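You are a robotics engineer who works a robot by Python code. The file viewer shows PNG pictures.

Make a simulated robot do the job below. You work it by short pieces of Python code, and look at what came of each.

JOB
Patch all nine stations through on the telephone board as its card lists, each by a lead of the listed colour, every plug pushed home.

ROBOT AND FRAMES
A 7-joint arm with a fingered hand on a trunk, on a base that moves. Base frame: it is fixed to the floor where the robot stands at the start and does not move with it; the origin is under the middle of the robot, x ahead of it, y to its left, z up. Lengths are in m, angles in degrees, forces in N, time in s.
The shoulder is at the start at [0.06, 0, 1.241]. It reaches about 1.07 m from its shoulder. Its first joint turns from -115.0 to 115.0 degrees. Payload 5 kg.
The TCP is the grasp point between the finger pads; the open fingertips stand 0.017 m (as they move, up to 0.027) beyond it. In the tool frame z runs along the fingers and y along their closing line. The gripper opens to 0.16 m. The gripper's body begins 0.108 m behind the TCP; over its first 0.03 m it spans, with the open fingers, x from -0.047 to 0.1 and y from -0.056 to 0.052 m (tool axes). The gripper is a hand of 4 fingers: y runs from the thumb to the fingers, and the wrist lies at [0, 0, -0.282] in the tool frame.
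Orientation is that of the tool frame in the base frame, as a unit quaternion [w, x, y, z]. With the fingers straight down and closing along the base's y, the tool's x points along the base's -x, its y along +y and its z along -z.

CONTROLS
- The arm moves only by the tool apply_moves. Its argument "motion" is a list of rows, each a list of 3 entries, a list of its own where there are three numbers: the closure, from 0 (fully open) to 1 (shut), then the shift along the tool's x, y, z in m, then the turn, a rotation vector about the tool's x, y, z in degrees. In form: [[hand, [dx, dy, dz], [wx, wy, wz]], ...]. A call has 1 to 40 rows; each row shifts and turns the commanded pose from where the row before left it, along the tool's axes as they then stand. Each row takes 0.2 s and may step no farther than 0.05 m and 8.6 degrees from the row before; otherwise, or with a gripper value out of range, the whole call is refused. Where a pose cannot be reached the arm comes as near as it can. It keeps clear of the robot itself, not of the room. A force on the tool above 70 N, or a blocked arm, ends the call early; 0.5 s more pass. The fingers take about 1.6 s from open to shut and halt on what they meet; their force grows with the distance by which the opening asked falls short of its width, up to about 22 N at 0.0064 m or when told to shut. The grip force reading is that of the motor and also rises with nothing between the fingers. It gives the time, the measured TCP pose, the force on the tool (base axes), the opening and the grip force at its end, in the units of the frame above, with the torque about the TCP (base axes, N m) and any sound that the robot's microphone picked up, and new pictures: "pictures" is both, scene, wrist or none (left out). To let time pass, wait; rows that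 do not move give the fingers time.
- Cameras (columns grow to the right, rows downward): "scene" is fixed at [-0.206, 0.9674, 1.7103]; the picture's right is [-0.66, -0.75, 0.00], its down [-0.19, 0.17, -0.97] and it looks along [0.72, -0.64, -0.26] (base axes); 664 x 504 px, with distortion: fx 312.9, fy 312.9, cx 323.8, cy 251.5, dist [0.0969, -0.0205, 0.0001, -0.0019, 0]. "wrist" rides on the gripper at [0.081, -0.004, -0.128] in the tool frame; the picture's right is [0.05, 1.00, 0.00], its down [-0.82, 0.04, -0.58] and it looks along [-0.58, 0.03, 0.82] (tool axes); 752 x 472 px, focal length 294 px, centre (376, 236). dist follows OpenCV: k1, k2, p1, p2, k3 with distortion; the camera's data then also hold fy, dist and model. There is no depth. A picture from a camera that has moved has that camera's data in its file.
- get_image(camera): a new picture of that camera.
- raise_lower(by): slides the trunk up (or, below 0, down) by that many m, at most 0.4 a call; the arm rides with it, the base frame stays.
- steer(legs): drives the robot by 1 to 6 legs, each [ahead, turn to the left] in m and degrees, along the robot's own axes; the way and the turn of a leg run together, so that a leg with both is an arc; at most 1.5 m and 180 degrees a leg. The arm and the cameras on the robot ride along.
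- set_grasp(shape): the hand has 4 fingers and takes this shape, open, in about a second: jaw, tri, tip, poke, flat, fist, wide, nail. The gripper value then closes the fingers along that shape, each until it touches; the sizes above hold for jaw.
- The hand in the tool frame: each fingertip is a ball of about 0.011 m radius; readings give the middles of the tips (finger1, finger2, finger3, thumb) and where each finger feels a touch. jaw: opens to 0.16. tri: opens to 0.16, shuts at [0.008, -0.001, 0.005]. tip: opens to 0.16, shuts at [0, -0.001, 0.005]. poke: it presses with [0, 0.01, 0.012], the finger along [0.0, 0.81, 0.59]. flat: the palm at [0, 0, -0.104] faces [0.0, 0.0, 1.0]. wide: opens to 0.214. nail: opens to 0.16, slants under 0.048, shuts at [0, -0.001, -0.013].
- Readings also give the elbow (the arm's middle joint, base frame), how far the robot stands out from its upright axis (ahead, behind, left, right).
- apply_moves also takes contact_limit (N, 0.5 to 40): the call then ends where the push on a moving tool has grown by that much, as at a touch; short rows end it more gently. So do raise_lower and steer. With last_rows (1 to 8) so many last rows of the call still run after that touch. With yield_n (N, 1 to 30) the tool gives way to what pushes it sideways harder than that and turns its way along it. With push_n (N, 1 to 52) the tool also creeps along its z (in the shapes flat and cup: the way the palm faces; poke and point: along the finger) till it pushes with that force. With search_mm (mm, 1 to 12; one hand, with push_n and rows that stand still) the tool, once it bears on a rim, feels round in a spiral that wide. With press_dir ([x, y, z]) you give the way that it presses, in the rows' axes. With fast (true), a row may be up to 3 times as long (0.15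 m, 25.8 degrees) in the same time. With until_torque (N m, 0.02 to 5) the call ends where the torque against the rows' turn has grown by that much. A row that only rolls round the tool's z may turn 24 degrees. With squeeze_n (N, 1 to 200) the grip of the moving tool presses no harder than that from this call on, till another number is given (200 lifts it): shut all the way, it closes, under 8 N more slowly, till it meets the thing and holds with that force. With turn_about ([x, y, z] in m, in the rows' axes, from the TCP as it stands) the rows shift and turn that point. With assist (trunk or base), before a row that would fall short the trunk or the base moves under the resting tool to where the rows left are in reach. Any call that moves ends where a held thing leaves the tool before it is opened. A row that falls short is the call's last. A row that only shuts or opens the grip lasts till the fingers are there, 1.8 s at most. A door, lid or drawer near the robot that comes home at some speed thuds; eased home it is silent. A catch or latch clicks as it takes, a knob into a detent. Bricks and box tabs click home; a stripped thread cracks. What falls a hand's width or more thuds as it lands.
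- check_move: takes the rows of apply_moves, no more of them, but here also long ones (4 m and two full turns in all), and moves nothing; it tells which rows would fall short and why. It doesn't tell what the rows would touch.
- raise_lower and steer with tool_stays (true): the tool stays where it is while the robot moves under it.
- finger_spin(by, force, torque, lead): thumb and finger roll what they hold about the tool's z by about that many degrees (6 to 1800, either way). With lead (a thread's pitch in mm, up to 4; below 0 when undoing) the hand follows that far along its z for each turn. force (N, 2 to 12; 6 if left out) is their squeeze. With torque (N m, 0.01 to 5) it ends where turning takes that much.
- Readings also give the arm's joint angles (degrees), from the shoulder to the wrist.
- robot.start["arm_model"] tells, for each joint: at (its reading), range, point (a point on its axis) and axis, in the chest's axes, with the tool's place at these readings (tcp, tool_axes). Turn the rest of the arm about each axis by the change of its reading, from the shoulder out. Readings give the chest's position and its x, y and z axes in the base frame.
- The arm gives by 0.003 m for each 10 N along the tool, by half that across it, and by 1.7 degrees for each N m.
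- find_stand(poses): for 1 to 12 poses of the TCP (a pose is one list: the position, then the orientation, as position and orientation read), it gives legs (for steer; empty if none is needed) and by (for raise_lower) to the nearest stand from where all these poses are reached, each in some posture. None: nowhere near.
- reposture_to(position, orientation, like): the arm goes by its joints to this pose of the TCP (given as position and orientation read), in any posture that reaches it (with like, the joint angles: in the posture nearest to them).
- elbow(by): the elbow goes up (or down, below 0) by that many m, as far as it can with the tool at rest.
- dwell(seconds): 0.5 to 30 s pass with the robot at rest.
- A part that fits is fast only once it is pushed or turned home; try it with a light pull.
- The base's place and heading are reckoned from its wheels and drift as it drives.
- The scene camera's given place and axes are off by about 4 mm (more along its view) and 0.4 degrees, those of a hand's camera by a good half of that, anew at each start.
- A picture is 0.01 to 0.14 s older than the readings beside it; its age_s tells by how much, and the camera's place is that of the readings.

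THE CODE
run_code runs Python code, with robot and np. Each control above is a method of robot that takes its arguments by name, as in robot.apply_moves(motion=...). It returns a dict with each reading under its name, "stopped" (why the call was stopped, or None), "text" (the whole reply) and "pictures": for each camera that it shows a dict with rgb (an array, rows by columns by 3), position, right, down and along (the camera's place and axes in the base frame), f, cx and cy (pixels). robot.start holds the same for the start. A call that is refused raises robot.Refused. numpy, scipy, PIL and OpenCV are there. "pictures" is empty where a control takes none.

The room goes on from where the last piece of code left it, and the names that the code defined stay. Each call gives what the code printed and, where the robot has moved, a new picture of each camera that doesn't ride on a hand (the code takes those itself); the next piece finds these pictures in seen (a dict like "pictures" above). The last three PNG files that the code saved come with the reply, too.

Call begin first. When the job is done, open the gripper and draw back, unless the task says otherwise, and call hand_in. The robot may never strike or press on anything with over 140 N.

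Request:
begin()

```text
The code runs in /workdir/runs/start0.
clock: 0.0
position: [0.4972, -0.2108, 0.9857]
orientation: [-0.001, -0.001, 1.0, 0.0]
force: [-0.6, 0.0, 0.1]
moment: [0.01, 0.0, 0.03]
opening: 0.16
finger_force: 0.1
shape: jaw
fingertips: [[0.0304, 0.0896, 0.0069], [0.0, 0.0895, 0.0068], [-0.0294, 0.09, 0.0074], [-0.0005, -0.0922, 0.0045]]
joint angles: [23.7, 28.9, -2.4, 114.9, -8.9, 42.1, -128.3]
elbow: [0.2601, -0.0904, 1.5588]
trunk travel left (down, up): [-0.85, 0.14]
robot x, y, heading: [-0.0024, -0.0014, 0.3]
stands out: [0.563, 0.302, 0.345, 0.345]
chest position: [0.0, -0.0002, 1.2404]
chest axes: [[1.0, 0.0, -0.0001], [0.0, 1.0, 0.0], [0.0001, 0.0, 1.0]]
at 0 s; pictures: scene
```

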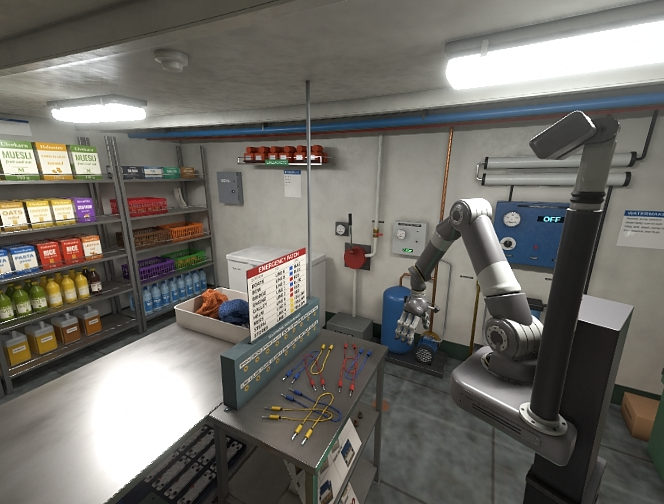

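```python
from PIL import Image
import cv2, json
print(robot.start.keys())
print(robot.start['arm_model'])
r=robot.get_image(camera='wrist')
print(r.keys()); print(r['text'])
p=r['pictures']['wrist']
print({k:v for k,v in p.items() if k!='rgb'})
Image.fromarray(p['rgb']).save('w.png')
s=robot.get_image(camera='scene')['pictures']['scene']
print({k:v for k,v in s.items() if k!='rgb'})
Image.fromarray(s['rgb'][230:480,200:420]).resize((1100,1250),Image.LANCZOS).save('s.png')
```

```text
dict_keys(['stopped', 'text', 'clock', 'position', 'orientation', 'force', 'moment', 'opening', 'finger_force', 'shape', 'fingertips', 'joint angles', 'elbow', 'trunk travel left (down, up)', 'robot x, y, heading', 'stands out', 'chest position', 'chest axes', 'pictures', 'arm_model'])
{'at': [23.68, 28.91, -2.45, 114.88, -8.92, 42.11, -128.31], 'range': [[-112.0, 112.0], [-18.0, 155.0], [-147.0, 147.0], [2.0, 147.0], [-164.0, 164.0], [-164.0, 164.0], [-172.0, 172.0]], 'point': [[0.0599, 0.0, -0.0999], [0.0599, 0.0, 0.0001], [0.1113, -0.0225, 0.1017], [0.2622, -0.0905, 0.3197], [0.3571, -0.1382, 0.2416], [0.4974, -0.211, 0.026], [0.4974, -0.2111, -0.044]], 'axis': [[0.0001, 0.0, -1.0], [0.4016, 0.9158, 0.0], [0.4427, -0.1941, 0.8754], [0.4354, 0.9, -0.0206], [0.5248, -0.2724, -0.8065], [0.5368, 0.6794, -0.5003], [-0.0001, -0.0002, -1.0]], 'slides': [False, False, False, False, False, False, False], 'tcp': [0.4974, -0.2111, -0.2557], 'tool_axes': [[-1.0, 0.0, 0.0001], [0.0, 1.0, -0.0002], [-0.0001, -0.0002, -1.0]]}
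dict_keys(['stopped', 'text', 'taken', 'pictures'])
taken
{'position': array([ 0.4165, -0.2152,  1.1129]), 'right': array([-5.240e-02,  9.987e-01,  4.000e-04]), 'down': array([0.816 , 0.0426, 0.5764]), 'along': array([ 0.5757,  0.0305, -0.8171]), 'f': 293.5, 'cx': 376.0, 'cy': 236.0, 'age_s': 0.017}
{'position': array([-0.206 ,  0.9674,  1.7103]), 'right': array([-0.6634, -0.7483,  0.    ]), 'down': array([-0.193 ,  0.1711, -0.9662]), 'along': array([ 0.7229, -0.6409, -0.258 ]), 'f': 312.9, 'cx': 323.8, 'cy': 251.5, 'fy': 312.9, 'dist': array([ 0.0969, -0.0205,  0.0001, -0.0019,  0.    ]), 'model': 'radial', 'age_s': 0.043}
at 0 s; pictures: w.png, s.png
```

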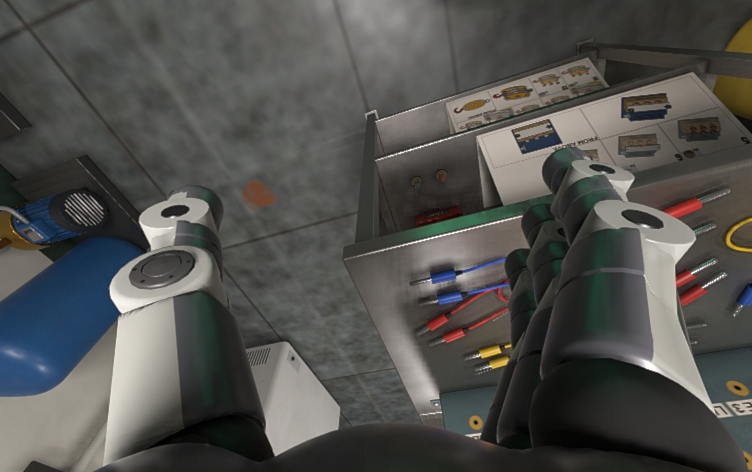

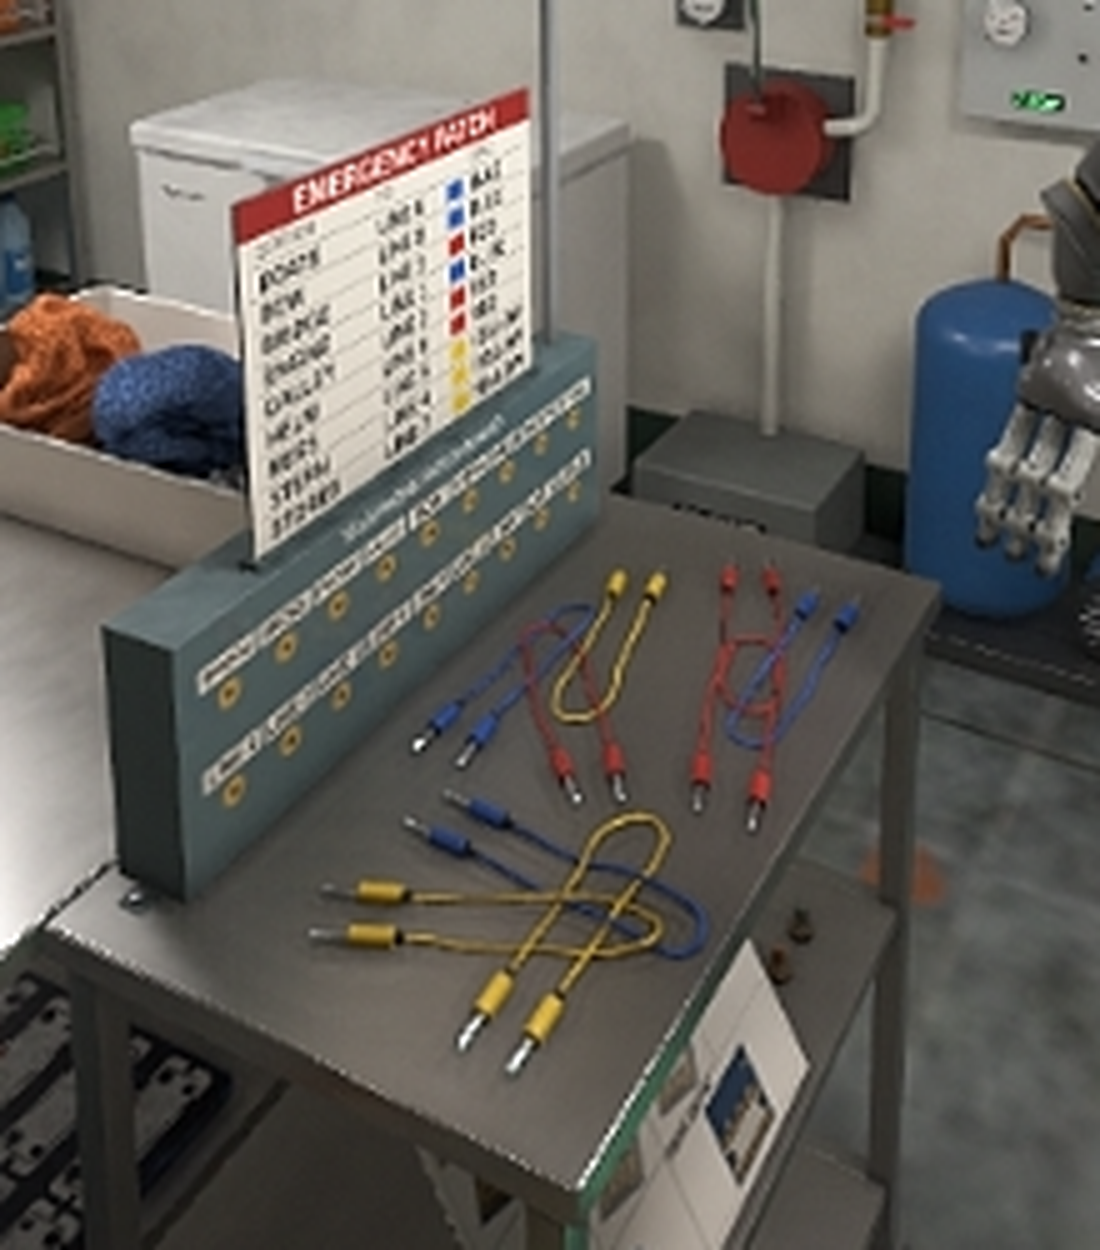

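```python
from scipy.spatial.transform import Rotation as Rot
import time
def q2R(q): return Rot.from_quat([q[1],q[2],q[3],q[0]]).as_matrix()
def R2q(R):
    q=Rot.from_matrix(R).as_quat(); return [q[3],q[0],q[1],q[2]]
def ray(p,u,v):
    if 'dist' in p:
        K=np.array([[p['f'],0,p['cx']],[0,p.get('fy',p['f']),p['cy']],[0,0,1]])
        x,y=cv2.undistortPoints(np.array([[[u,v]]],float),K,np.array(p['dist']))[0,0]
    else: x,y=(u-p['cx'])/p['f'],(v-p['cy'])/p['f']
    d=np.array(p['along'])+x*np.array(p['right'])+y*np.array(p['down'])
    return np.array(p['position']),d/np.linalg.norm(d)
def proj(p,P):
    d=np.array(P)-p['position']; c=np.array([d@p['right'],d@p['down'],d@p['along']])
    if 'dist' in p:
        K=np.array([[p['f'],0,p['cx']],[0,p.get('fy',p['f']),p['cy']],[0,0,1]])
        return cv2.projectPoints(c.reshape(1,3),np.zeros(3),np.zeros(3),K,np.array(p['dist']))[0].ravel()
    return np.array([p['cx']+p['f']*c[0]/c[2],p['cy']+p['f']*c[1]/c[2]])
def tri(obs):
    A=np.zeros((3,3));b=np.zeros(3)
    rs=[ray(*o) for o in obs]
    for o,d in rs:
        M=np.eye(3)-np.outer(d,d);A+=M;b+=M@o
    X=np.linalg.solve(A,b)
    return X,[np.linalg.norm(np.cross(X-o,d)) for o,d in rs]
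def onz(p,u,v,z):
    o,d=ray(p,u,v); return o+d*(z-o[2])/d[2]
np.set_printoptions(precision=4,suppress=True,linewidth=150)
w0=p;s0=s
print(tri([(w0,344,248),(s0,387.5,348)]))
print(tri([(w0,445,277),(s0,369.5,352.5)]))
X,_=tri([(w0,344,248),(s0,387.5,348)])
zt=X[2]
for n,(u,v) in dict(near=(580,1190),left=(45,930),bl=(187,900),br=(600,510),bback=(120,870)).items():
    print(n,onz(s0,200+u/5,230+v/5,zt))
```

```text
(array([ 0.6608, -0.2449,  0.8029]), [np.float64(0.003262690629542974), np.float64(0.0032626906295429416)])
(array([ 0.6736, -0.1119,  0.8311]), [np.float64(0.001529552759505251), np.float64(0.0015295527595053098)])
near [0.4079 0.4543 0.8029]
left [0.836  0.6165 0.8029]
bl [0.7906 0.5264 0.8029]
br [ 1.0185 -0.0896  0.8029]
bback [0.8556 0.5503 0.8029]
at 0 s; pictures: none, as the robot has not moved
```

```python
S={'r':robot.start}
def upd(r):
    if 'position' in r: S['r']=r
    return r
def pose():
    r=S['r']; return np.array(r['position'],float),q2R(r['orientation'])
def rows_to(P,R,g,P0=None,R0=None,step=0.04,astep=7.5,nmin=1):
    if P0 is None: P0,R0=pose()
    P=np.array(P,float)
    rv=Rot.from_matrix(R0.T@R).as_rotvec()
    n=int(max(nmin,np.ceil(np.linalg.norm(P-P0)/step),np.ceil(np.degrees(np.linalg.norm(rv))/astep)))
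    rows=[];Rc=R0.copy();d=(P-P0)/n
    dR=Rot.from_rotvec(rv/n).as_matrix()
    for i in range(n):
        rows.append([float(g),(Rc.T@d).tolist(),np.degrees(rv/n).tolist()]);Rc=Rc@dR
    return rows
def brief(r):
    P,R=np.array(r['position']),q2R(r['orientation'])
    print('t',r['clock'],'P',P,'z',R[:,2].round(3),'x',R[:,0].round(3),'F',r['force'],'open',r['opening'],'ff',r['finger_force'],'stop',r['stopped'],'J',r['joint angles'])
def move(P,R,g,step=0.04,astep=7.5,verbose=True,**kw):
    rows=rows_to(P,R,g,step=step,astep=astep)
    for i in range(0,len(rows),40):
        r=upd(robot.apply_moves(motion=rows[i:i+40],**kw))
        if r['stopped']: break
    if verbose: brief(r)
    return r
def check(P,R):
    return robot.check_move(motion=rows_to(P,R,0,step=0.1,astep=15))['text']
def Rz(a): return Rot.from_euler('z',a,degrees=True).as_matrix()
def Ry(a): return Rot.from_euler('y',a,degrees=True).as_matrix()
def Rx(a): return Rot.from_euler('x',a,degrees=True).as_matrix()
RD=np.diag([-1.,1,-1])
def Rtool(yaw,tilt): # camera under/behind; tilt from straight down toward heading yaw
    return Rz(yaw)@Ry(-tilt)@RD
def wrist(name=None,scale=1,rot=True):
    p=robot.get_image(camera='wrist')['pictures']['wrist']
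    if name:
        im=Image.fromarray(p['rgb'])
        if scale!=1: im=im.resize((int(im.width*scale),int(im.height*scale)),Image.LANCZOS)
        if rot: im=im.rotate(180)
        im.save(name)
    return p
r=upd(robot.set_grasp(shape='flat')); print(r['text'])
print(check([0.55,0.1,1.15],Rtool(20,0)))
```

```text
clock: 0.9
position: [0.4972, -0.2108, 0.9857]
orientation: [-0.001, -0.001, 1.0, 0.0]
force: [0.8, 0.0, -0.4]
moment: [0.03, 0.02, -0.01]
opening: 0.0
finger_force: 0.0
shape: flat
fingertips: [[0.0295, 0.0144, 0.0173], [0.0005, 0.0367, 0.0194], [-0.03, 0.014, 0.0182], [0.0004, 0.0201, 0.0039]]
joint angles: [23.7, 28.9, -2.5, 114.9, -8.9, 42.1, -128.3]
elbow: [0.2601, -0.0904, 1.5588]
trunk travel left (down, up): [-0.85, 0.14]
robot x, y, heading: [-0.0024, -0.0014, 0.3]
stands out: [0.563, 0.302, 0.345, 0.345]
chest position: [0.0, -0.0002, 1.2404]
chest axes: [[1.0, 0.0, 0.0], [0.0, 1.0, 0.0], [0.0, 0.0, 1.0]]
every row is in reach
fingertips at the last pose, as now bent (base frame): [[0.518, 0.103, 1.132], [0.538, 0.134, 1.13], [0.574, 0.123, 1.132], [0.544, 0.119, 1.146]]
at 1 s; pictures: scene
```

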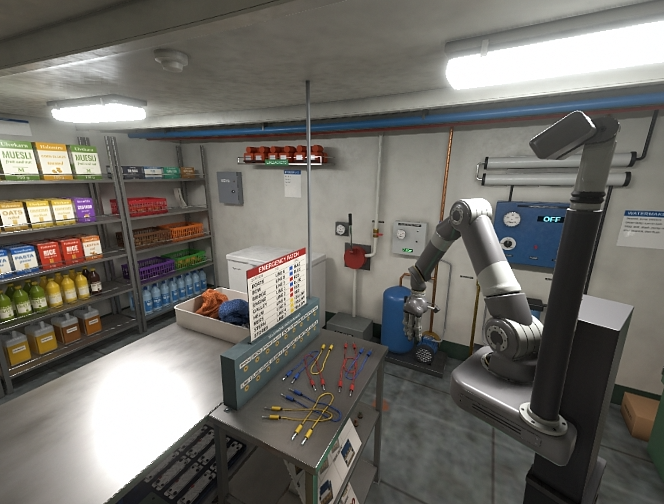

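```python
r=upd(robot.set_grasp(shape='tip')); print(r['fingertips'])
move([0.5,-0.2,1.05],Rtool(0,0),0)
r=move([0.68,0.14,1.03],Rtool(20,35),0)
w1=wrist('w.png',1.8)
```

```text
[[0.0305, 0.1131, -0.0054], [0.0006, 0.0862, 0.009], [-0.0306, 0.1133, -0.0043], [-0.0007, -0.0836, 0.0083]]
t 2.7 P [ 0.5023 -0.2012  1.0485] z [ 0.    -0.002 -1.   ] x [-1.    -0.002  0.   ] F [0.3, 0.2, -0.1] open 0.1598 ff 0.0 stop None J [22.5, 22.0, -2.3, 113.6, -12.3, 51.5, -129.1]
t 5.3 P [0.6803 0.1406 1.031 ] z [ 0.538  0.191 -0.821] x [-0.774 -0.273 -0.571] F [0.1, -0.3, 0.1] open 0.1598 ff 0.0 stop None J [-0.1, 29.0, 12.3, 116.6, 6.9, 0.6, -107.6]
at 5 s; pictures: scene, w.png
```

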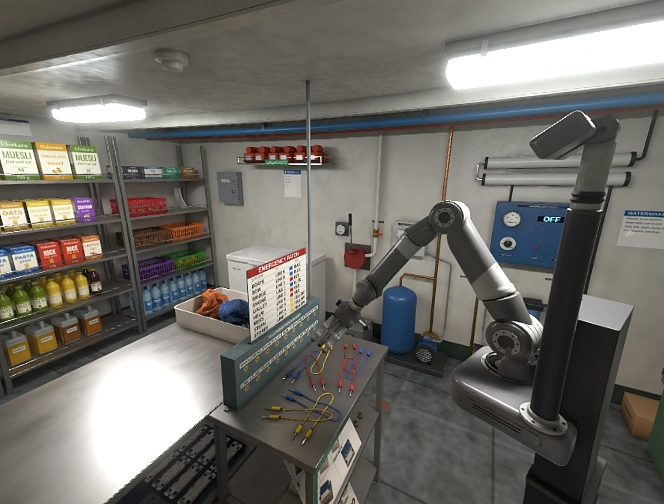

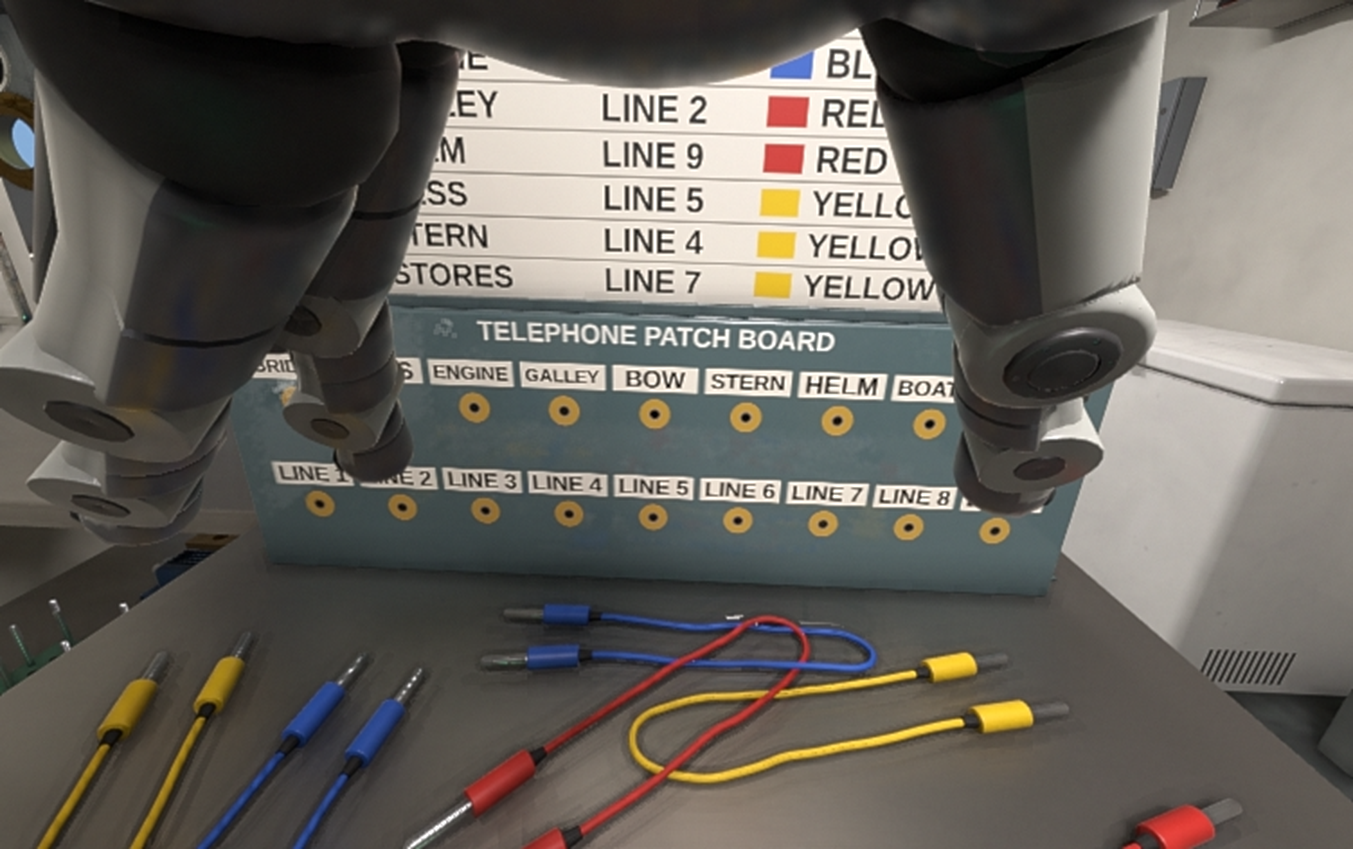

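```python
r=move([0.62,0.12,1.16],Rtool(20,45),0)
w2=wrist('w2.png',1.6)
r=move([0.66,0.30,0.99],Rtool(20,35),0)
w3=wrist('w3.png',1.6)
r=move([0.76,0.0,0.99],Rtool(20,35),0)
w4=wrist('w4.png',1.6)
```

```text
t 6.9 P [0.6213 0.1184 1.1609] z [ 0.668  0.246 -0.702] x [-0.658 -0.245 -0.712] F [0.8, 0.3, -0.2] open 0.1598 ff 0.0 stop None J [47.8, 11.2, 58.8, 131.3, -0.4, -2.0, -102.2]
t 9.3 P [0.6575 0.3002 0.9915] z [ 0.537  0.195 -0.821] x [-0.772 -0.279 -0.571] F [0.0, 0.7, -0.6] open 0.1598 ff 0.0 stop None J [-35.9, 36.7, -8.6, 110.6, 36.1, -2.0, -114.7]
t 11.3 P [0.7604 0.0005 0.9871] z [ 0.536  0.2   -0.82 ] x [-0.77  -0.282 -0.572] F [-0.7, -0.2, -0.3] open 0.1598 ff 0.0 stop None J [23.8, 43.4, 23.1, 102.2, 12.9, 7.3, -136.9]
at 11 s; pictures: scene, w2.png, w3.png, w4.png
```

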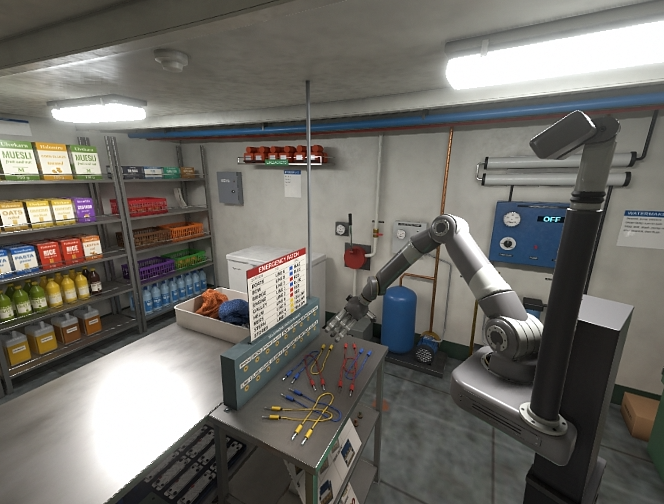

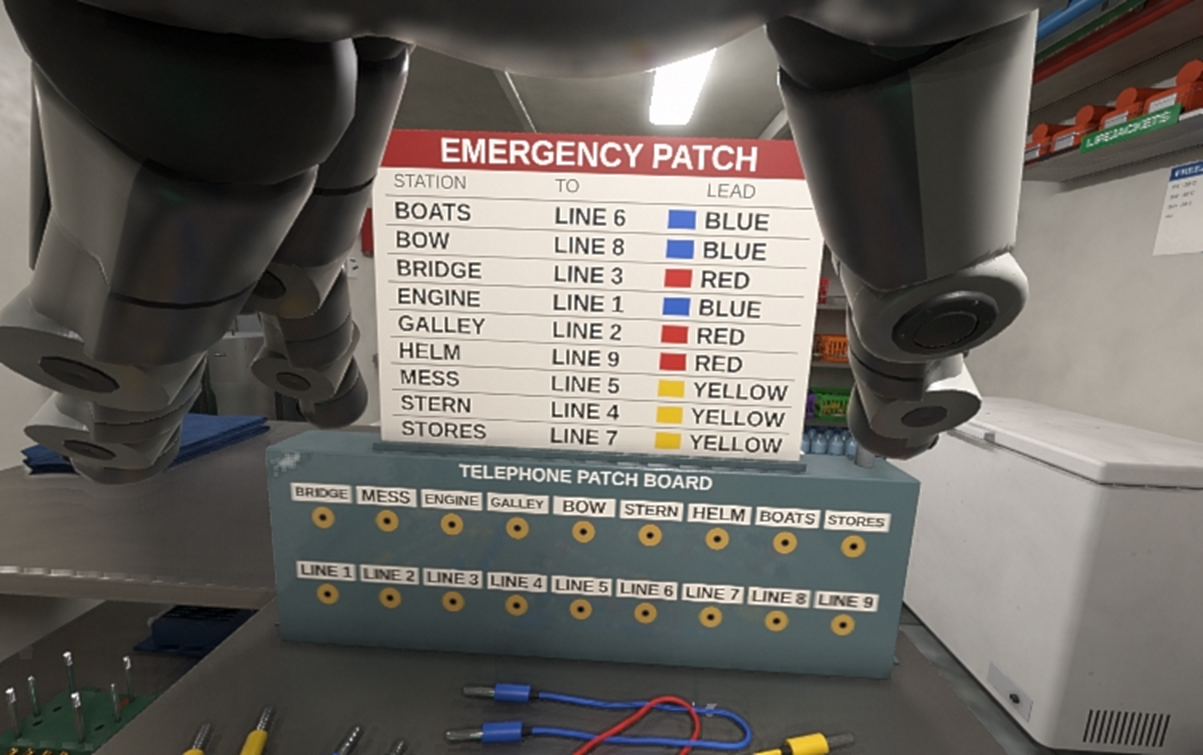

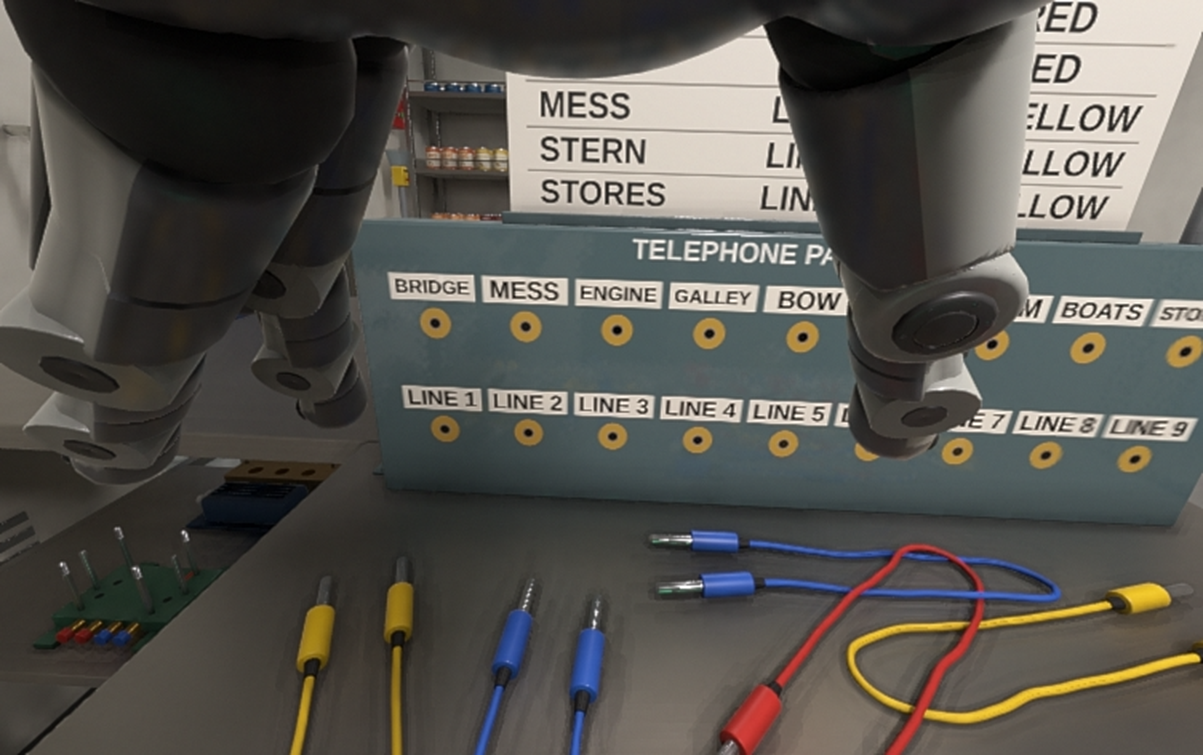

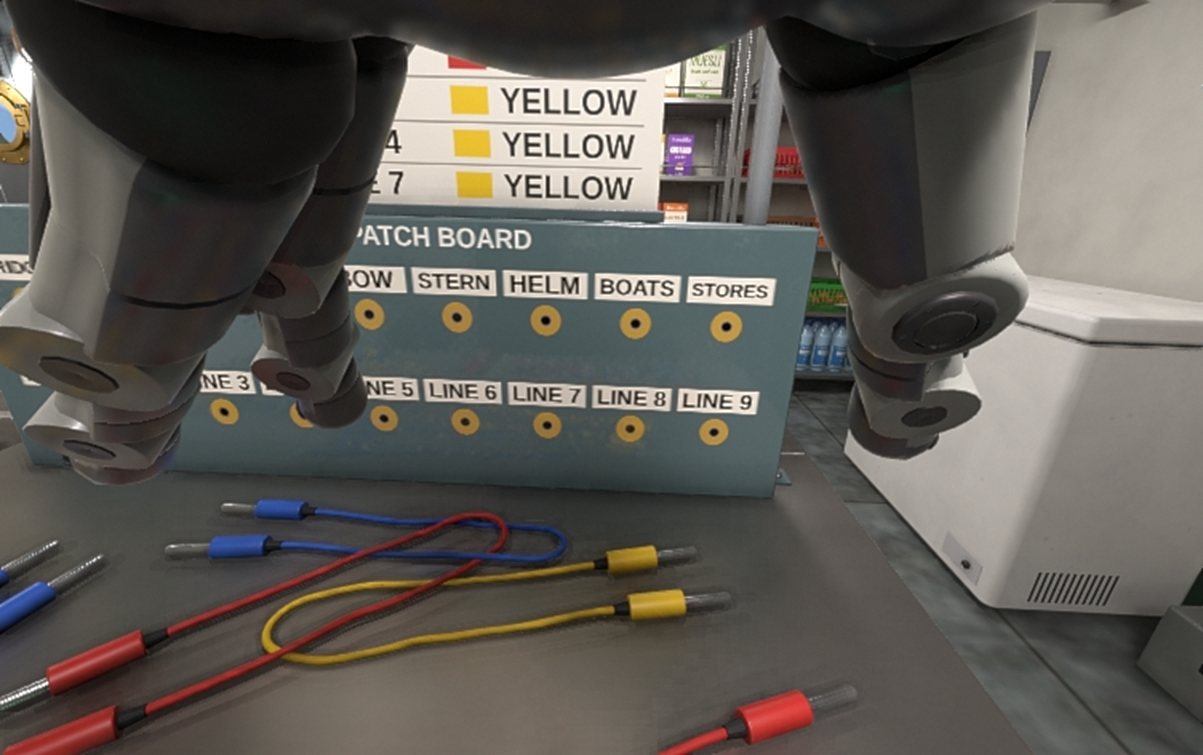

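```python
def rings(p):
    rgb=p['rgb']; up=4
    im=cv2.resize(rgb,None,fx=up,fy=up,interpolation=cv2.INTER_CUBIC).astype(np.float32)
    y=(im[...,0]-im[...,2])  # yellow vs teal
    m=((y>35)&(im[...,1]>im[...,2]+15)).astype(np.uint8)
    cs,h=cv2.findContours(m,cv2.RETR_CCOMP,cv2.CHAIN_APPROX_NONE)
    out=[]
    if h is None: return out
    for c,hh in zip(cs,h[0]):
        if hh[3]!=-1 or hh[2]==-1 or len(c)<60: continue
        e=cv2.fitEllipse(c);A=cv2.contourArea(c)
        ae=np.pi*e[1][0]*e[1][1]/4
        if abs(A/ae-1)>0.03 or min(e[1])/max(e[1])<0.4: continue
        hull=cv2.contourArea(cv2.convexHull(c))
        if A/hull<0.96: continue
        out.append(((e[0][0]+.5)/up-.5,(e[0][1]+.5)/up-.5,max(e[1])/up))
    return sorted(out,key=lambda t:(-t[0]))
for w in (w1,w2,w3,w4): print(np.round(rings(w),1).tolist())
def unrot(u,v,s): return (751-((u+.5)/s-.5),471-((v+.5)/s-.5))
print(tri([(w2,*unrot(323,517,1.6)),(w3,*unrot(435,323,1.6))]))
print(tri([(w2,*unrot(853,546,1.6)),(w3,*unrot(1185,351,1.6)),(w4,*unrot(725,326,1.6))]))
print(tri([(w2,*unrot(327,594,1.6)),(w3,*unrot(444,429,1.6))]))
print(tri([(w2,*unrot(842,624,1.6)),(w3,*unrot(1134,458,1.6)),(w4,*unrot(713,432,1.6))]))
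P,R=pose()
print(R.T@(w4['position']-P), R.T@w4['right'],R.T@w4['down'],R.T@w4['along'])
```

```text
[[573.5, 191.5, 16.7], [527.7, 189.6, 16.5], [487.7, 244.9, 17.9], [481.6, 187.7, 16.1], [437.8, 243.2, 17.7], [435.2, 185.9, 15.9], [388.4, 184.1, 15.8], [387.5, 241.3, 17.4], [341.3, 182.2, 16.5], [336.9, 239.5, 17.9], [294.0, 180.3, 16.8], [286.1, 237.6, 18.4], [246.5, 178.4, 17.2], [234.9, 235.7, 18.9], [198.6, 176.5, 17.7]]
[[549.5, 148.1, 14.1], [546.6, 100.2, 13.5], [509.4, 145.9, 14.2], [507.5, 97.9, 13.3], [468.9, 143.7, 14.2], [468.2, 95.5, 13.3], [428.6, 93.2, 13.3], [427.9, 141.3, 14.2], [388.4, 90.7, 13.4], [386.7, 139.2, 14.2], [347.9, 88.2, 13.9], [345.1, 137.0, 14.6], [307.2, 85.9, 14.2], [303.1, 134.6, 14.7], [266.2, 83.4, 14.5], [260.8, 132.2, 15.0], [224.7, 80.9, 14.6], [218.0, 130.0, 15.2]]
[[479.2, 269.5, 20.3], [473.2, 203.4, 18.0], [422.8, 267.3, 20.0], [421.1, 201.1, 18.0], [368.5, 198.8, 18.1], [365.7, 265.2, 19.7], [315.4, 196.5, 18.4], [308.1, 263.0, 20.5], [261.7, 194.1, 19.0], [249.8, 260.8, 21.3], [153.1, 189.3, 20.6], [97.9, 186.9, 21.3], [71.4, 254.0, 24.2], [42.3, 184.5, 22.1], [10.7, 251.7, 25.2]]
[[611.1, 214.2, 19.2], [520.6, 275.1, 20.4], [511.2, 210.0, 18.0], [465.7, 273.2, 20.1], [460.6, 207.8, 18.0], [410.3, 271.2, 19.7], [409.3, 205.8, 17.8], [357.5, 203.4, 18.3], [354.2, 269.2, 19.6], [305.2, 201.4, 18.4], [297.5, 267.3, 20.5]]
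(array([0.7876, 0.4797, 0.9659]), [np.float64(0.0007570792889999656), np.float64(0.0007570792889999114)])
(array([ 0.9663, -0.01  ,  0.9668]), [np.float64(0.0018156714828872567), np.float64(0.0010576410401321149), np.float64(0.0009818233766212925)])
(array([0.7868, 0.4798, 0.8819]), [np.float64(0.0008666255697276733), np.float64(0.000866625569727776)])
(array([ 0.9673, -0.0102,  0.8825]), [np.float64(0.0015481768152366738), np.float64(0.0010249106344735624), np.float64(0.0005625012226728184)])
[ 0.0833 -0.0028 -0.1293] [0.0505 0.9988 0.0001] [-0.8151  0.0413 -0.5779] [-0.5771  0.0291  0.8161]
at 11 s; pictures: none, as the robot has not moved
```

```python
for i in range(3):
    r=upd(robot.dwell(seconds=0.5)); p=wrist(); P,R=pose()
    print(r['position'],r['orientation'],r['joint angles'],R.T@(p['position']-P),p['position'],p['along'])
r=move([0.70,0.0,1.03],Rtool(20,-10),0)
r=upd(robot.dwell(seconds=0.5));w5=wrist('w2.png',1.6);P,R=pose();print(P,R.T@(w5['position']-P))
r=move([0.60,0.30,1.03],Rtool(20,-10),0)
r=upd(robot.dwell(seconds=0.5));w6=wrist('w3.png',1.6);P,R=pose();print(P,R.T@(w6['position']-P))
```

```text
[0.7605, 0.0009, 0.987] [0.296, -0.165, 0.939, 0.052] [23.6, 43.3, 23.0, 102.3, 13.0, 7.1, -136.7] [ 0.0829 -0.0052 -0.1288] [ 0.629  -0.0523  1.045 ] [ 0.8737  0.3494 -0.3386]
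[0.7605, 0.0008, 0.987] [0.296, -0.165, 0.939, 0.052] [23.5, 43.3, 22.9, 102.3, 13.0, 7.0, -136.7] [ 0.0829 -0.0052 -0.1288] [ 0.629  -0.0524  1.045 ] [ 0.8737  0.3493 -0.3387]
[0.7605, 0.0008, 0.987] [0.296, -0.165, 0.939, 0.052] [23.5, 43.3, 22.9, 102.3, 13.0, 7.0, -136.7] [ 0.0829 -0.0052 -0.1288] [ 0.629  -0.0524  1.045 ] [ 0.8737  0.3493 -0.3387]
t 14.4 P [0.7009 0.0012 1.0317] z [-0.156 -0.056 -0.986] x [-0.925 -0.343  0.166] F [-0.9, -1.2, 0.5] open 0.1598 ff 0.0 stop None J [-4.9, 49.8, -6.2, 68.8, -22.5, 83.8, -134.8]
[0.7005 0.0013 1.0315] [ 0.0818 -0.0041 -0.1276]
t 17.0 P [0.6019 0.3008 1.0275] z [-0.166 -0.059 -0.984] x [-0.926 -0.333  0.176] F [-0.3, -1.3, 0.1] open 0.1598 ff 0.0 stop None J [-29.6, 47.5, -1.9, 73.6, -20.3, 81.7, -106.4]
[0.6022 0.3009 1.0276] [ 0.0814 -0.0042 -0.1266]
at 17 s; pictures: scene, w2.png, w3.png
```

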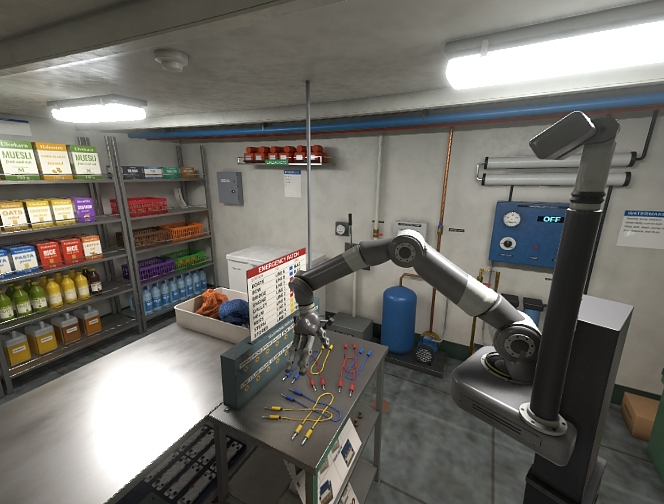

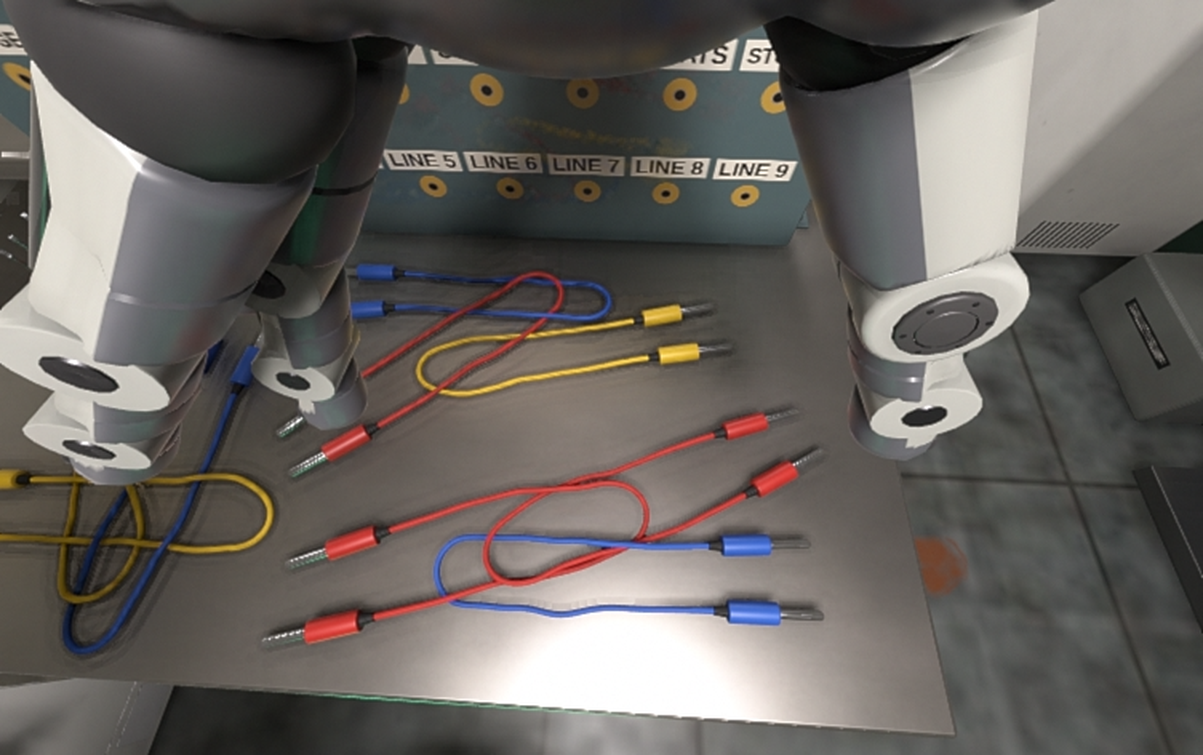

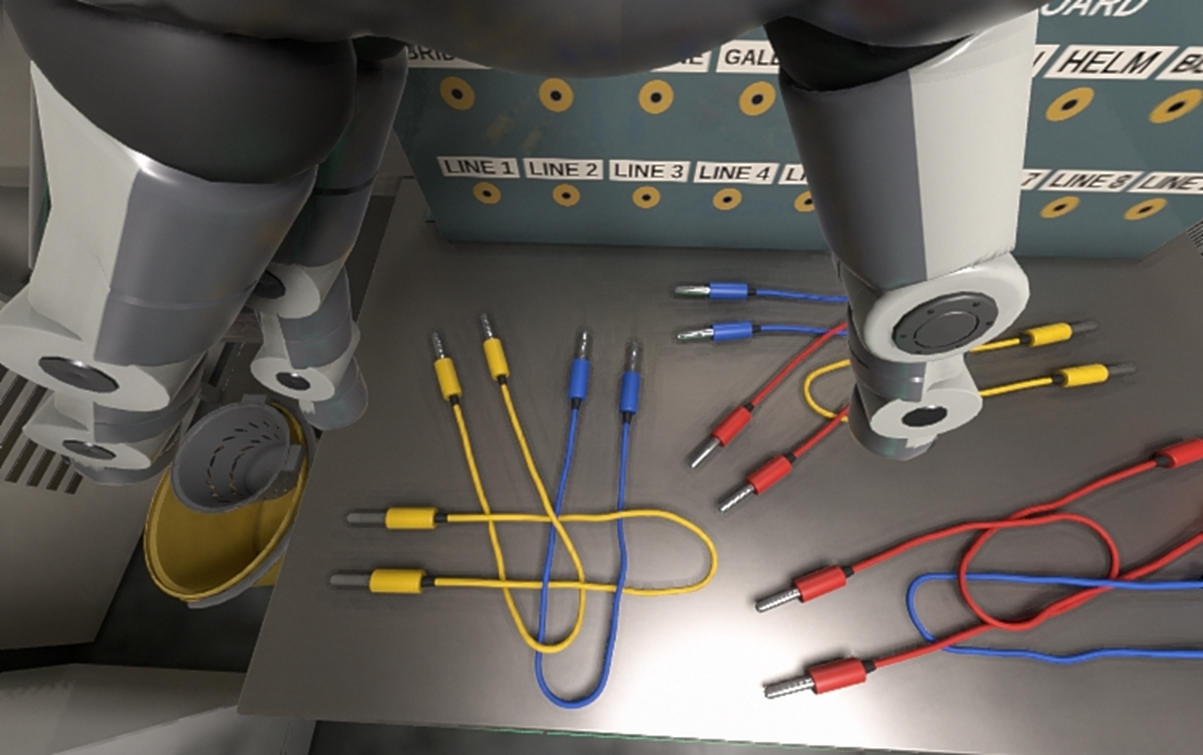

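```python
r=move([0.62,0.14,1.03],Rtool(20,20),0)
ims=[]
for sh in ('tip','nail','tri'):
    r=upd(robot.set_grasp(shape=sh))
    for g in (0.5,0.75,0.85,0.9,1.0):
        r=upd(robot.apply_moves(motion=[[g,[0,0,0],[0,0,0]]]*2))
        print(sh,g,r['opening'],r['finger_force'],r['fingertips'])
        if g==0.9: ims.append(wrist()['rgb'][::-1,::-1])
print(r['text'])
Image.fromarray(np.vstack(ims)).save('w.png')
r=upd(robot.set_grasp(shape='tip'))
```

```text
t 18.9 P [0.616  0.1401 1.0336] z [ 0.322  0.113 -0.94 ] x [-0.882 -0.324 -0.341] F [-0.5, -0.4, -0.1] open 0.1598 ff 0.1 stop None J [-11.0, 24.6, 2.5, 115.9, -2.4, 22.7, -105.8]
tip 0.5 0.0798 0.1 [[0.0303, 0.1242, -0.0146], [0.0002, 0.0499, 0.0069], [-0.0299, 0.1237, -0.0154], [0.0002, -0.0535, 0.0042]]
tip 0.75 0.0388 0.1 [[0.0303, 0.1242, -0.0146], [-0.0002, 0.0297, 0.0054], [-0.0299, 0.1237, -0.0154], [0.0001, -0.0317, 0.0039]]
tip 0.85 0.0249 0.1 [[0.0305, 0.1226, -0.0142], [0.0, 0.022, 0.006], [-0.0295, 0.1225, -0.0134], [-0.0004, -0.0246, 0.0041]]
tip 0.9 0.0142 0.1 [[0.0305, 0.1226, -0.0142], [-0.0005, 0.0172, 0.0061], [-0.0295, 0.1225, -0.0134], [-0.0001, -0.0208, 0.0045]]
tip 1.0 0.0001 22.5 [[0.0307, 0.1113, -0.0025], [-0.0006, 0.0092, 0.0064], [-0.0302, 0.1108, -0.0034], [0.0002, -0.0084, 0.0037]]
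nail 0.5 0.0804 0.0 [[0.0301, 0.1158, -0.0075], [0.0003, 0.05, 0.0057], [-0.0299, 0.117, -0.0078], [-0.0001, -0.053, 0.0037]]
nail 0.75 0.037 0.0 [[0.0305, 0.1252, -0.0149], [0.0003, 0.0297, -0.0116], [-0.0301, 0.1251, -0.015], [0.0004, -0.0325, -0.0138]]
nail 0.85 0.023 0.0 [[0.0305, 0.1252, -0.0149], [-0.0013, 0.0216, -0.012], [-0.0301, 0.1251, -0.015], [0.0003, -0.0246, -0.0131]]
nail 0.9 0.0154 0.0 [[0.0305, 0.1252, -0.0149], [0.0002, 0.0183, -0.012], [-0.0301, 0.1251, -0.015], [0.0004, -0.0196, -0.0138]]
nail 1.0 0.0 22.5 [[0.0299, 0.1167, -0.0089], [-0.0002, 0.0071, -0.0134], [-0.0298, 0.1168, -0.0093], [-0.0001, -0.0093, -0.0147]]
tri 0.5 0.0803 0.2 [[0.0304, 0.0498, 0.0062], [0.0001, 0.0494, 0.0057], [-0.0303, 0.1244, -0.0138], [0.0002, -0.0527, 0.0037]]
tri 0.75 0.0402 0.0 [[0.0297, 0.0303, 0.0064], [-0.0003, 0.0299, 0.0057], [-0.0298, 0.117, -0.0059], [0.0002, -0.0323, 0.0045]]
tri 0.85 0.0234 0.0 [[0.0301, 0.0221, 0.0062], [0.0007, 0.0218, 0.0053], [-0.0302, 0.1237, -0.0141], [0.0004, -0.0235, 0.0038]]
tri 0.9 0.0171 0.1 [[0.03, 0.0171, 0.007], [0.0001, 0.0176, 0.0056], [-0.0303, 0.1229, -0.0125], [0.0001, -0.0199, 0.0032]]
tri 1.0 0.0001 21.9 [[0.0302, -0.007, -0.0002], [-0.0003, 0.0122, 0.0068], [-0.0296, 0.1169, -0.0084], [-0.0002, -0.0055, 0.0027]]
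clock: 45.7
position: [0.6155, 0.14, 1.0333]
orientation: [0.17, -0.172, 0.97, 0.027]
force: [0.0, 0.9, 1.1]
mean force: [-0.24, 0.07, 0.24]
moment: [-0.01, 0.02, -0.02]
opening: 0.0001
finger_force: 21.9
shape: tri
fingertips: [[0.0302, -0.007, -0.0002], [-0.0003, 0.0122, 0.0068], [-0.0296, 0.1169, -0.0084], [-0.0002, -0.0055, 0.0027]]
joint angles: [-11.3, 24.6, 2.3, 115.9, -2.6, 22.8, -105.6]
elbow: [0.2525, 0.0396, 1.5744]
joints allow a turn about the tool's z of: [350.0, -110.0]
trunk travel left (down, up): [-0.85, 0.14]
robot x, y, heading: [-0.0024, -0.0014, 0.3]
stands out: [0.64, 0.302, 0.345, 0.345]
chest position: [0.0, -0.0001, 1.2403]
chest axes: [[1.0, 0.0, -0.0001], [0.0, 1.0, -0.0001], [0.0001, 0.0001, 1.0]]
at 47 s; pictures: scene, w.png
```

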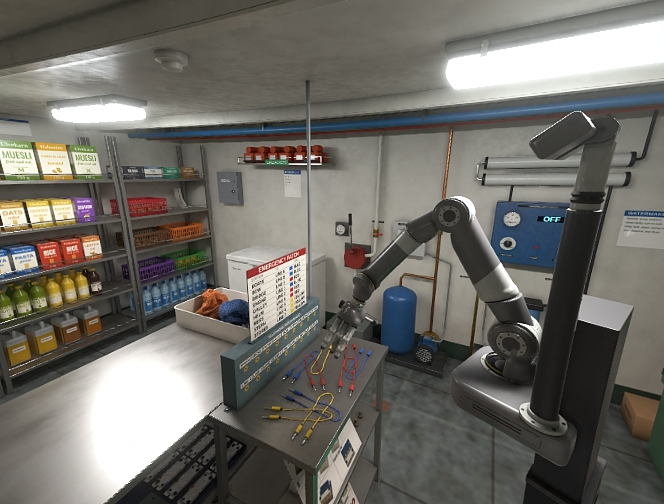

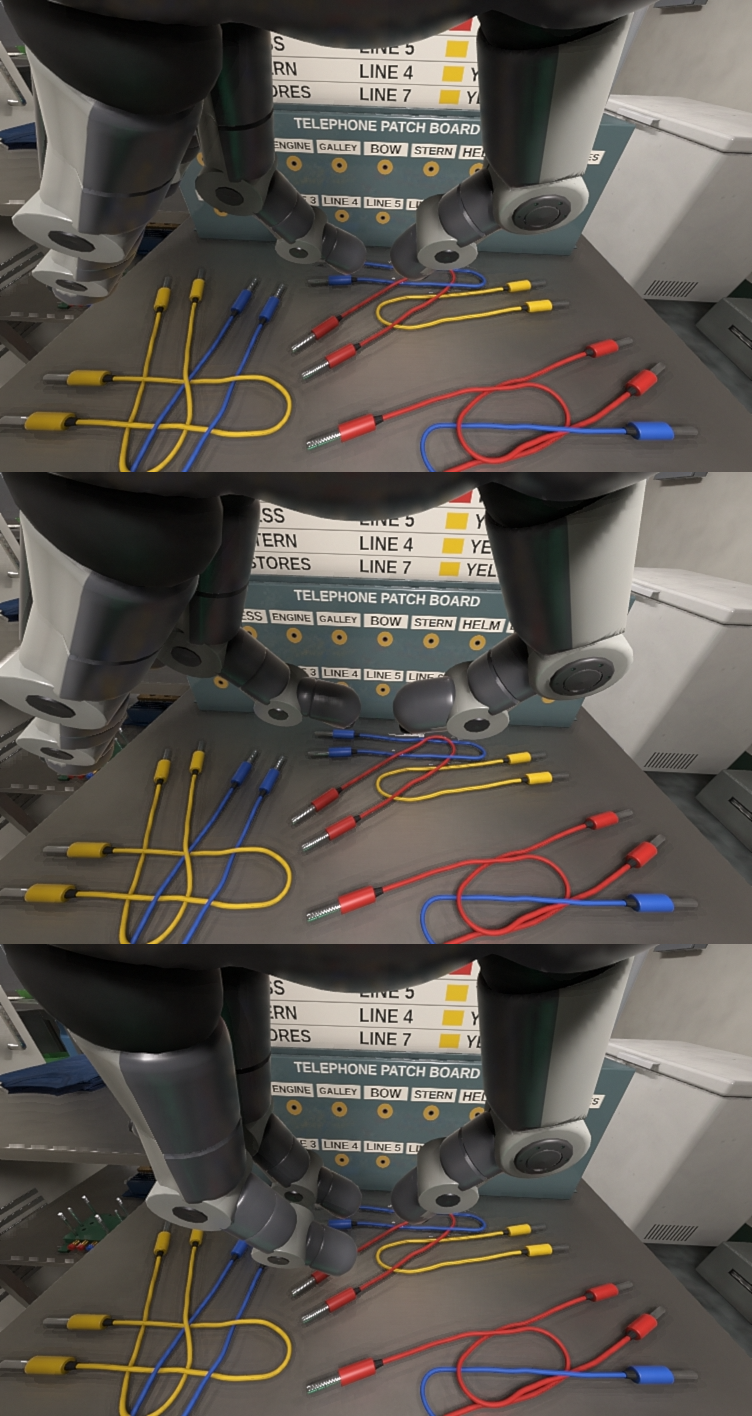

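```python
YAW=20.1
U=Rz(YAW)[:,0];V=Rz(YAW)[:,1];Z=np.array([0,0,1.])
O=np.array([0.877,0.235,0.0])
def B(u,v,z): return O+u*U+v*V+z*Z
def toB(P): d=np.array(P)-O; return np.array([d@U,d@V,d[2]])
def snap(name=None,scale=1,rot=True,wait=True):
    if wait: upd(robot.dwell(seconds=0.5))
    p=wrist(name,scale,rot); P,R=pose(); p['P']=P;p['R']=R;p['J']=S['r']['joint angles']; p['tips']=S['r'].get('fingertips'); return p
cal=[]
for (u,v,z,yaw,tilt,roll) in [(-0.15,0,0.93,0,25,0),(-0.10,0.13,0.92,0,25,0),(-0.10,-0.13,0.92,0,25,0),(-0.15,-0.15,0.95,25,20,0),(-0.15,0.15,0.95,-25,20,0),(-0.12,0,0.97,0,45,0),(-0.14,0,0.95,0,30,25),(-0.14,0,0.95,0,30,-25),(-0.14,0.0,0.92,0,5,0),(-0.08,0.0,0.92,0,20,0)]:
    R=Rtool(YAW+yaw,tilt)@Rz(roll)
    r=move(B(u,v,z),R,0,verbose=False)
    p=snap();cal.append(p);print(r['stopped'],toB(p['P']),len(rings(p)),p['J'])
```

```text
None [-0.1473 -0.0033  0.93  ] 10 [-12.1, 47.7, 2.4, 94.6, 0.9, 14.7, -104.7]
None [-0.1015  0.1327  0.9161] 9 [-31.5, 54.4, -7.0, 83.5, 1.4, 20.2, -92.3]
None [-0.1001 -0.1297  0.9224] 7 [1.7, 57.1, 7.7, 76.6, -2.5, 26.6, -119.1]
None [-0.1472 -0.154   0.9496] 10 [14.3, 55.6, 19.2, 76.2, -11.2, 42.2, -151.2]
None [-0.1507  0.1502  0.9525] 11 [-47.1, 51.3, -21.9, 85.5, -0.9, 35.0, -64.9]
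None [-0.1193 -0.0003  0.9706] 15 [-12.9, 44.6, 1.0, 105.3, -10.5, -17.9, -76.2]
None [-0.14    0.0039  0.9472] 12 [-9.8, 45.9, 5.9, 98.0, -6.6, 7.5, -69.8]
None [-0.1391 -0.0026  0.949 ] 15 [-5.1, 46.2, 11.7, 97.4, -31.6, 9.8, -98.6]
None [-0.138   0.0004  0.9191] 6 [-9.1, 58.9, 10.3, 69.3, -25.8, 55.4, -103.8]
None [-0.0804 -0.0011  0.9244] 9 [-8.7, 58.5, 10.8, 72.3, -23.0, 35.5, -95.2]
at 68 s; pictures: scene
```

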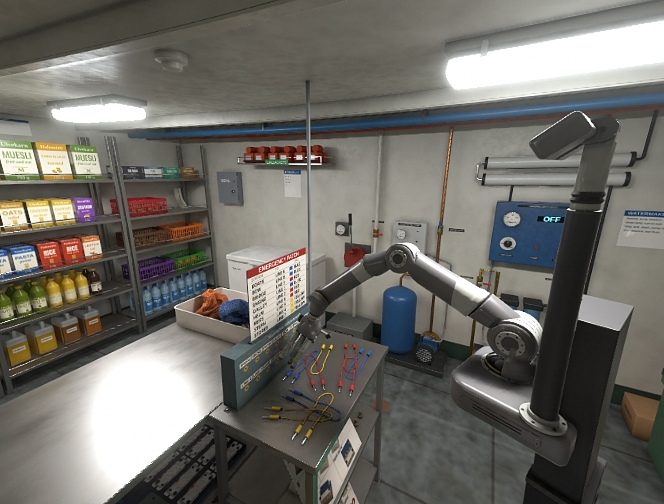

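```python
from scipy.optimize import least_squares
def grid(par):
    x,y,z,yaw,sp,gap=par
    Vv=Rz(yaw)[:,1]
    return {(r,c):np.array([x,y,z+(gap if r=='T' else 0)])+Vv*(5-c)*sp for r in 'TL' for c in range(1,10)}
g0=[0.877,0.235,0.882,20.1,0.065,0.085]
def match(p,G,tol=9):
    out={}
    rs=rings(p)
    for k,X in G.items():
        if (X-p['position'])@p['along']<0.03: continue
        uv=proj(p,X)
        for q in rs:
            if np.hypot(q[0]-uv[0],q[1]-uv[1])<tol: out[k]=np.array(q[:2])
    return out
def camRT(p): return np.array([p['right'],p['down'],p['along']]).T,np.array(p['position'])
def pr(Rc,tc,X,f=293.5):
    c=(np.atleast_2d(X)-tc)@Rc; return np.c_[376+f*c[:,0]/c[:,2],236+f*c[:,1]/c[:,2]]
G=grid(g0)
views=cal+[w1,w2,w3,w4,w5,w6]
ms=[match(p,G) for p in views];print([len(m) for m in ms])
def res(x,full=False):
    G=grid(x[:6]);dR=Rot.from_rotvec(x[6:9]).as_matrix();dt=x[9:12];f=x[12];o=[];reg=[]
    for i,(p,m) in enumerate(zip(views,ms)):
        Rc,tc=camRT(p);e=x[13+6*i:19+6*i]
        tc=tc+Rc@dt+e[:3];Rc=Rot.from_rotvec(e[3:]).as_matrix()@Rc@dR
        ks=list(m);o.append((pr(Rc,tc,[G[k] for k in ks],f)-np.array([m[k] for k in ks])).ravel()/0.15)
        reg+=list(e[:3]/0.001)+list(e[3:]/0.002)
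    if full: return o
    return np.r_[np.concatenate(o),reg]
x0=np.r_[g0,np.zeros(6),293.5,np.zeros(6*len(views))]
so=least_squares(res,x0,loss='soft_l1',x_scale='jac');x=so.x
print(x[:6],np.degrees(x[6:9]),x[9:12],x[12])
print([round(float(np.sqrt(np.mean(o**2))*0.15),2) for o in res(x,True)])
E=x[13:].reshape(-1,6);print(np.c_[E[:,:3]*1000,np.degrees(E[:,3:])].round(2))
for p in cal: print((p['R'].T@(p['position']-p['P'])*1000).round(1),np.degrees(Rot.from_matrix(p['R'].T@camRT(p)[0]).as_rotvec()).round(2))
```

```text
[10, 9, 7, 10, 11, 15, 12, 15, 6, 9, 15, 18, 15, 11, 8, 10]
[ 0.884   0.2379  0.8801 20.2205  0.0659  0.0849] [-0.1471  0.0715 -0.028 ] [-0.0001  0.0001  0.0029] 293.32457824713066
[0.06, 0.15, 0.07, 0.07, 0.09, 0.12, 0.08, 0.06, 0.14, 0.38, 0.05, 0.05, 0.03, 0.06, 0.12, 0.06]
[[-0.17  0.76  0.29 -0.01  0.01 -0.02]
 [ 0.59 -1.05  0.09 -0.01 -0.02  0.05]
 [-0.34  0.41  0.05  0.01  0.03  0.01]
 [-0.32 -0.15  0.28  0.02  0.03  0.02]
 [-0.35 -0.33 -0.27  0.08 -0.04  0.03]
 [-0.17  0.09 -0.05 -0.01  0.01 -0.01]
 [ 0.   -0.14  0.08  0.05  0.02  0.04]
 [-0.23  0.73 -0.32 -0.07 -0.01  0.01]
 [ 0.04 -0.07 -0.61 -0.   -0.06 -0.12]
 [-0.36  0.4  -0.14 -0.   -0.   -0.04]
 [-0.65 -0.7   0.33 -0.1   0.01 -0.02]
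 [ 0.46  0.92  0.55 -0.04 -0.07  0.04]
 [ 0.05  0.45 -0.46  0.03  0.04  0.06]
 [ 1.03 -0.59 -1.14 -0.02  0.04 -0.08]
 [ 0.47 -0.21  0.18 -0.07  0.   -0.07]
 [ 0.25 -0.48  1.01  0.07 -0.14  0.04]]
[  82.1   -4.9 -126.8] [-28.24 -26.79  84.09]
[  82.5   -3.  -127.6] [-28.12 -26.81  84.02]
[  81.6   -5.7 -127.3] [-28.18 -26.89  84.01]
[  81.7   -3.5 -127. ] [-28.04 -26.85  84.2 ]
[  80.7   -3.4 -127.7] [-28.07 -26.92  84.07]
[  82.5   -3.4 -128.3] [-28.16 -26.67  84.03]
[  81.    -5.5 -127.6] [-28.06 -26.65  83.96]
[  82.3   -4.5 -128.7] [-28.15 -26.77  84.19]
[  82.5   -4.5 -128.7] [-27.97 -26.76  83.93]
[  82.6   -3.5 -126.9] [-28.24 -26.85  84.02]
at 68 s; pictures: none, as the robot has not moved
```

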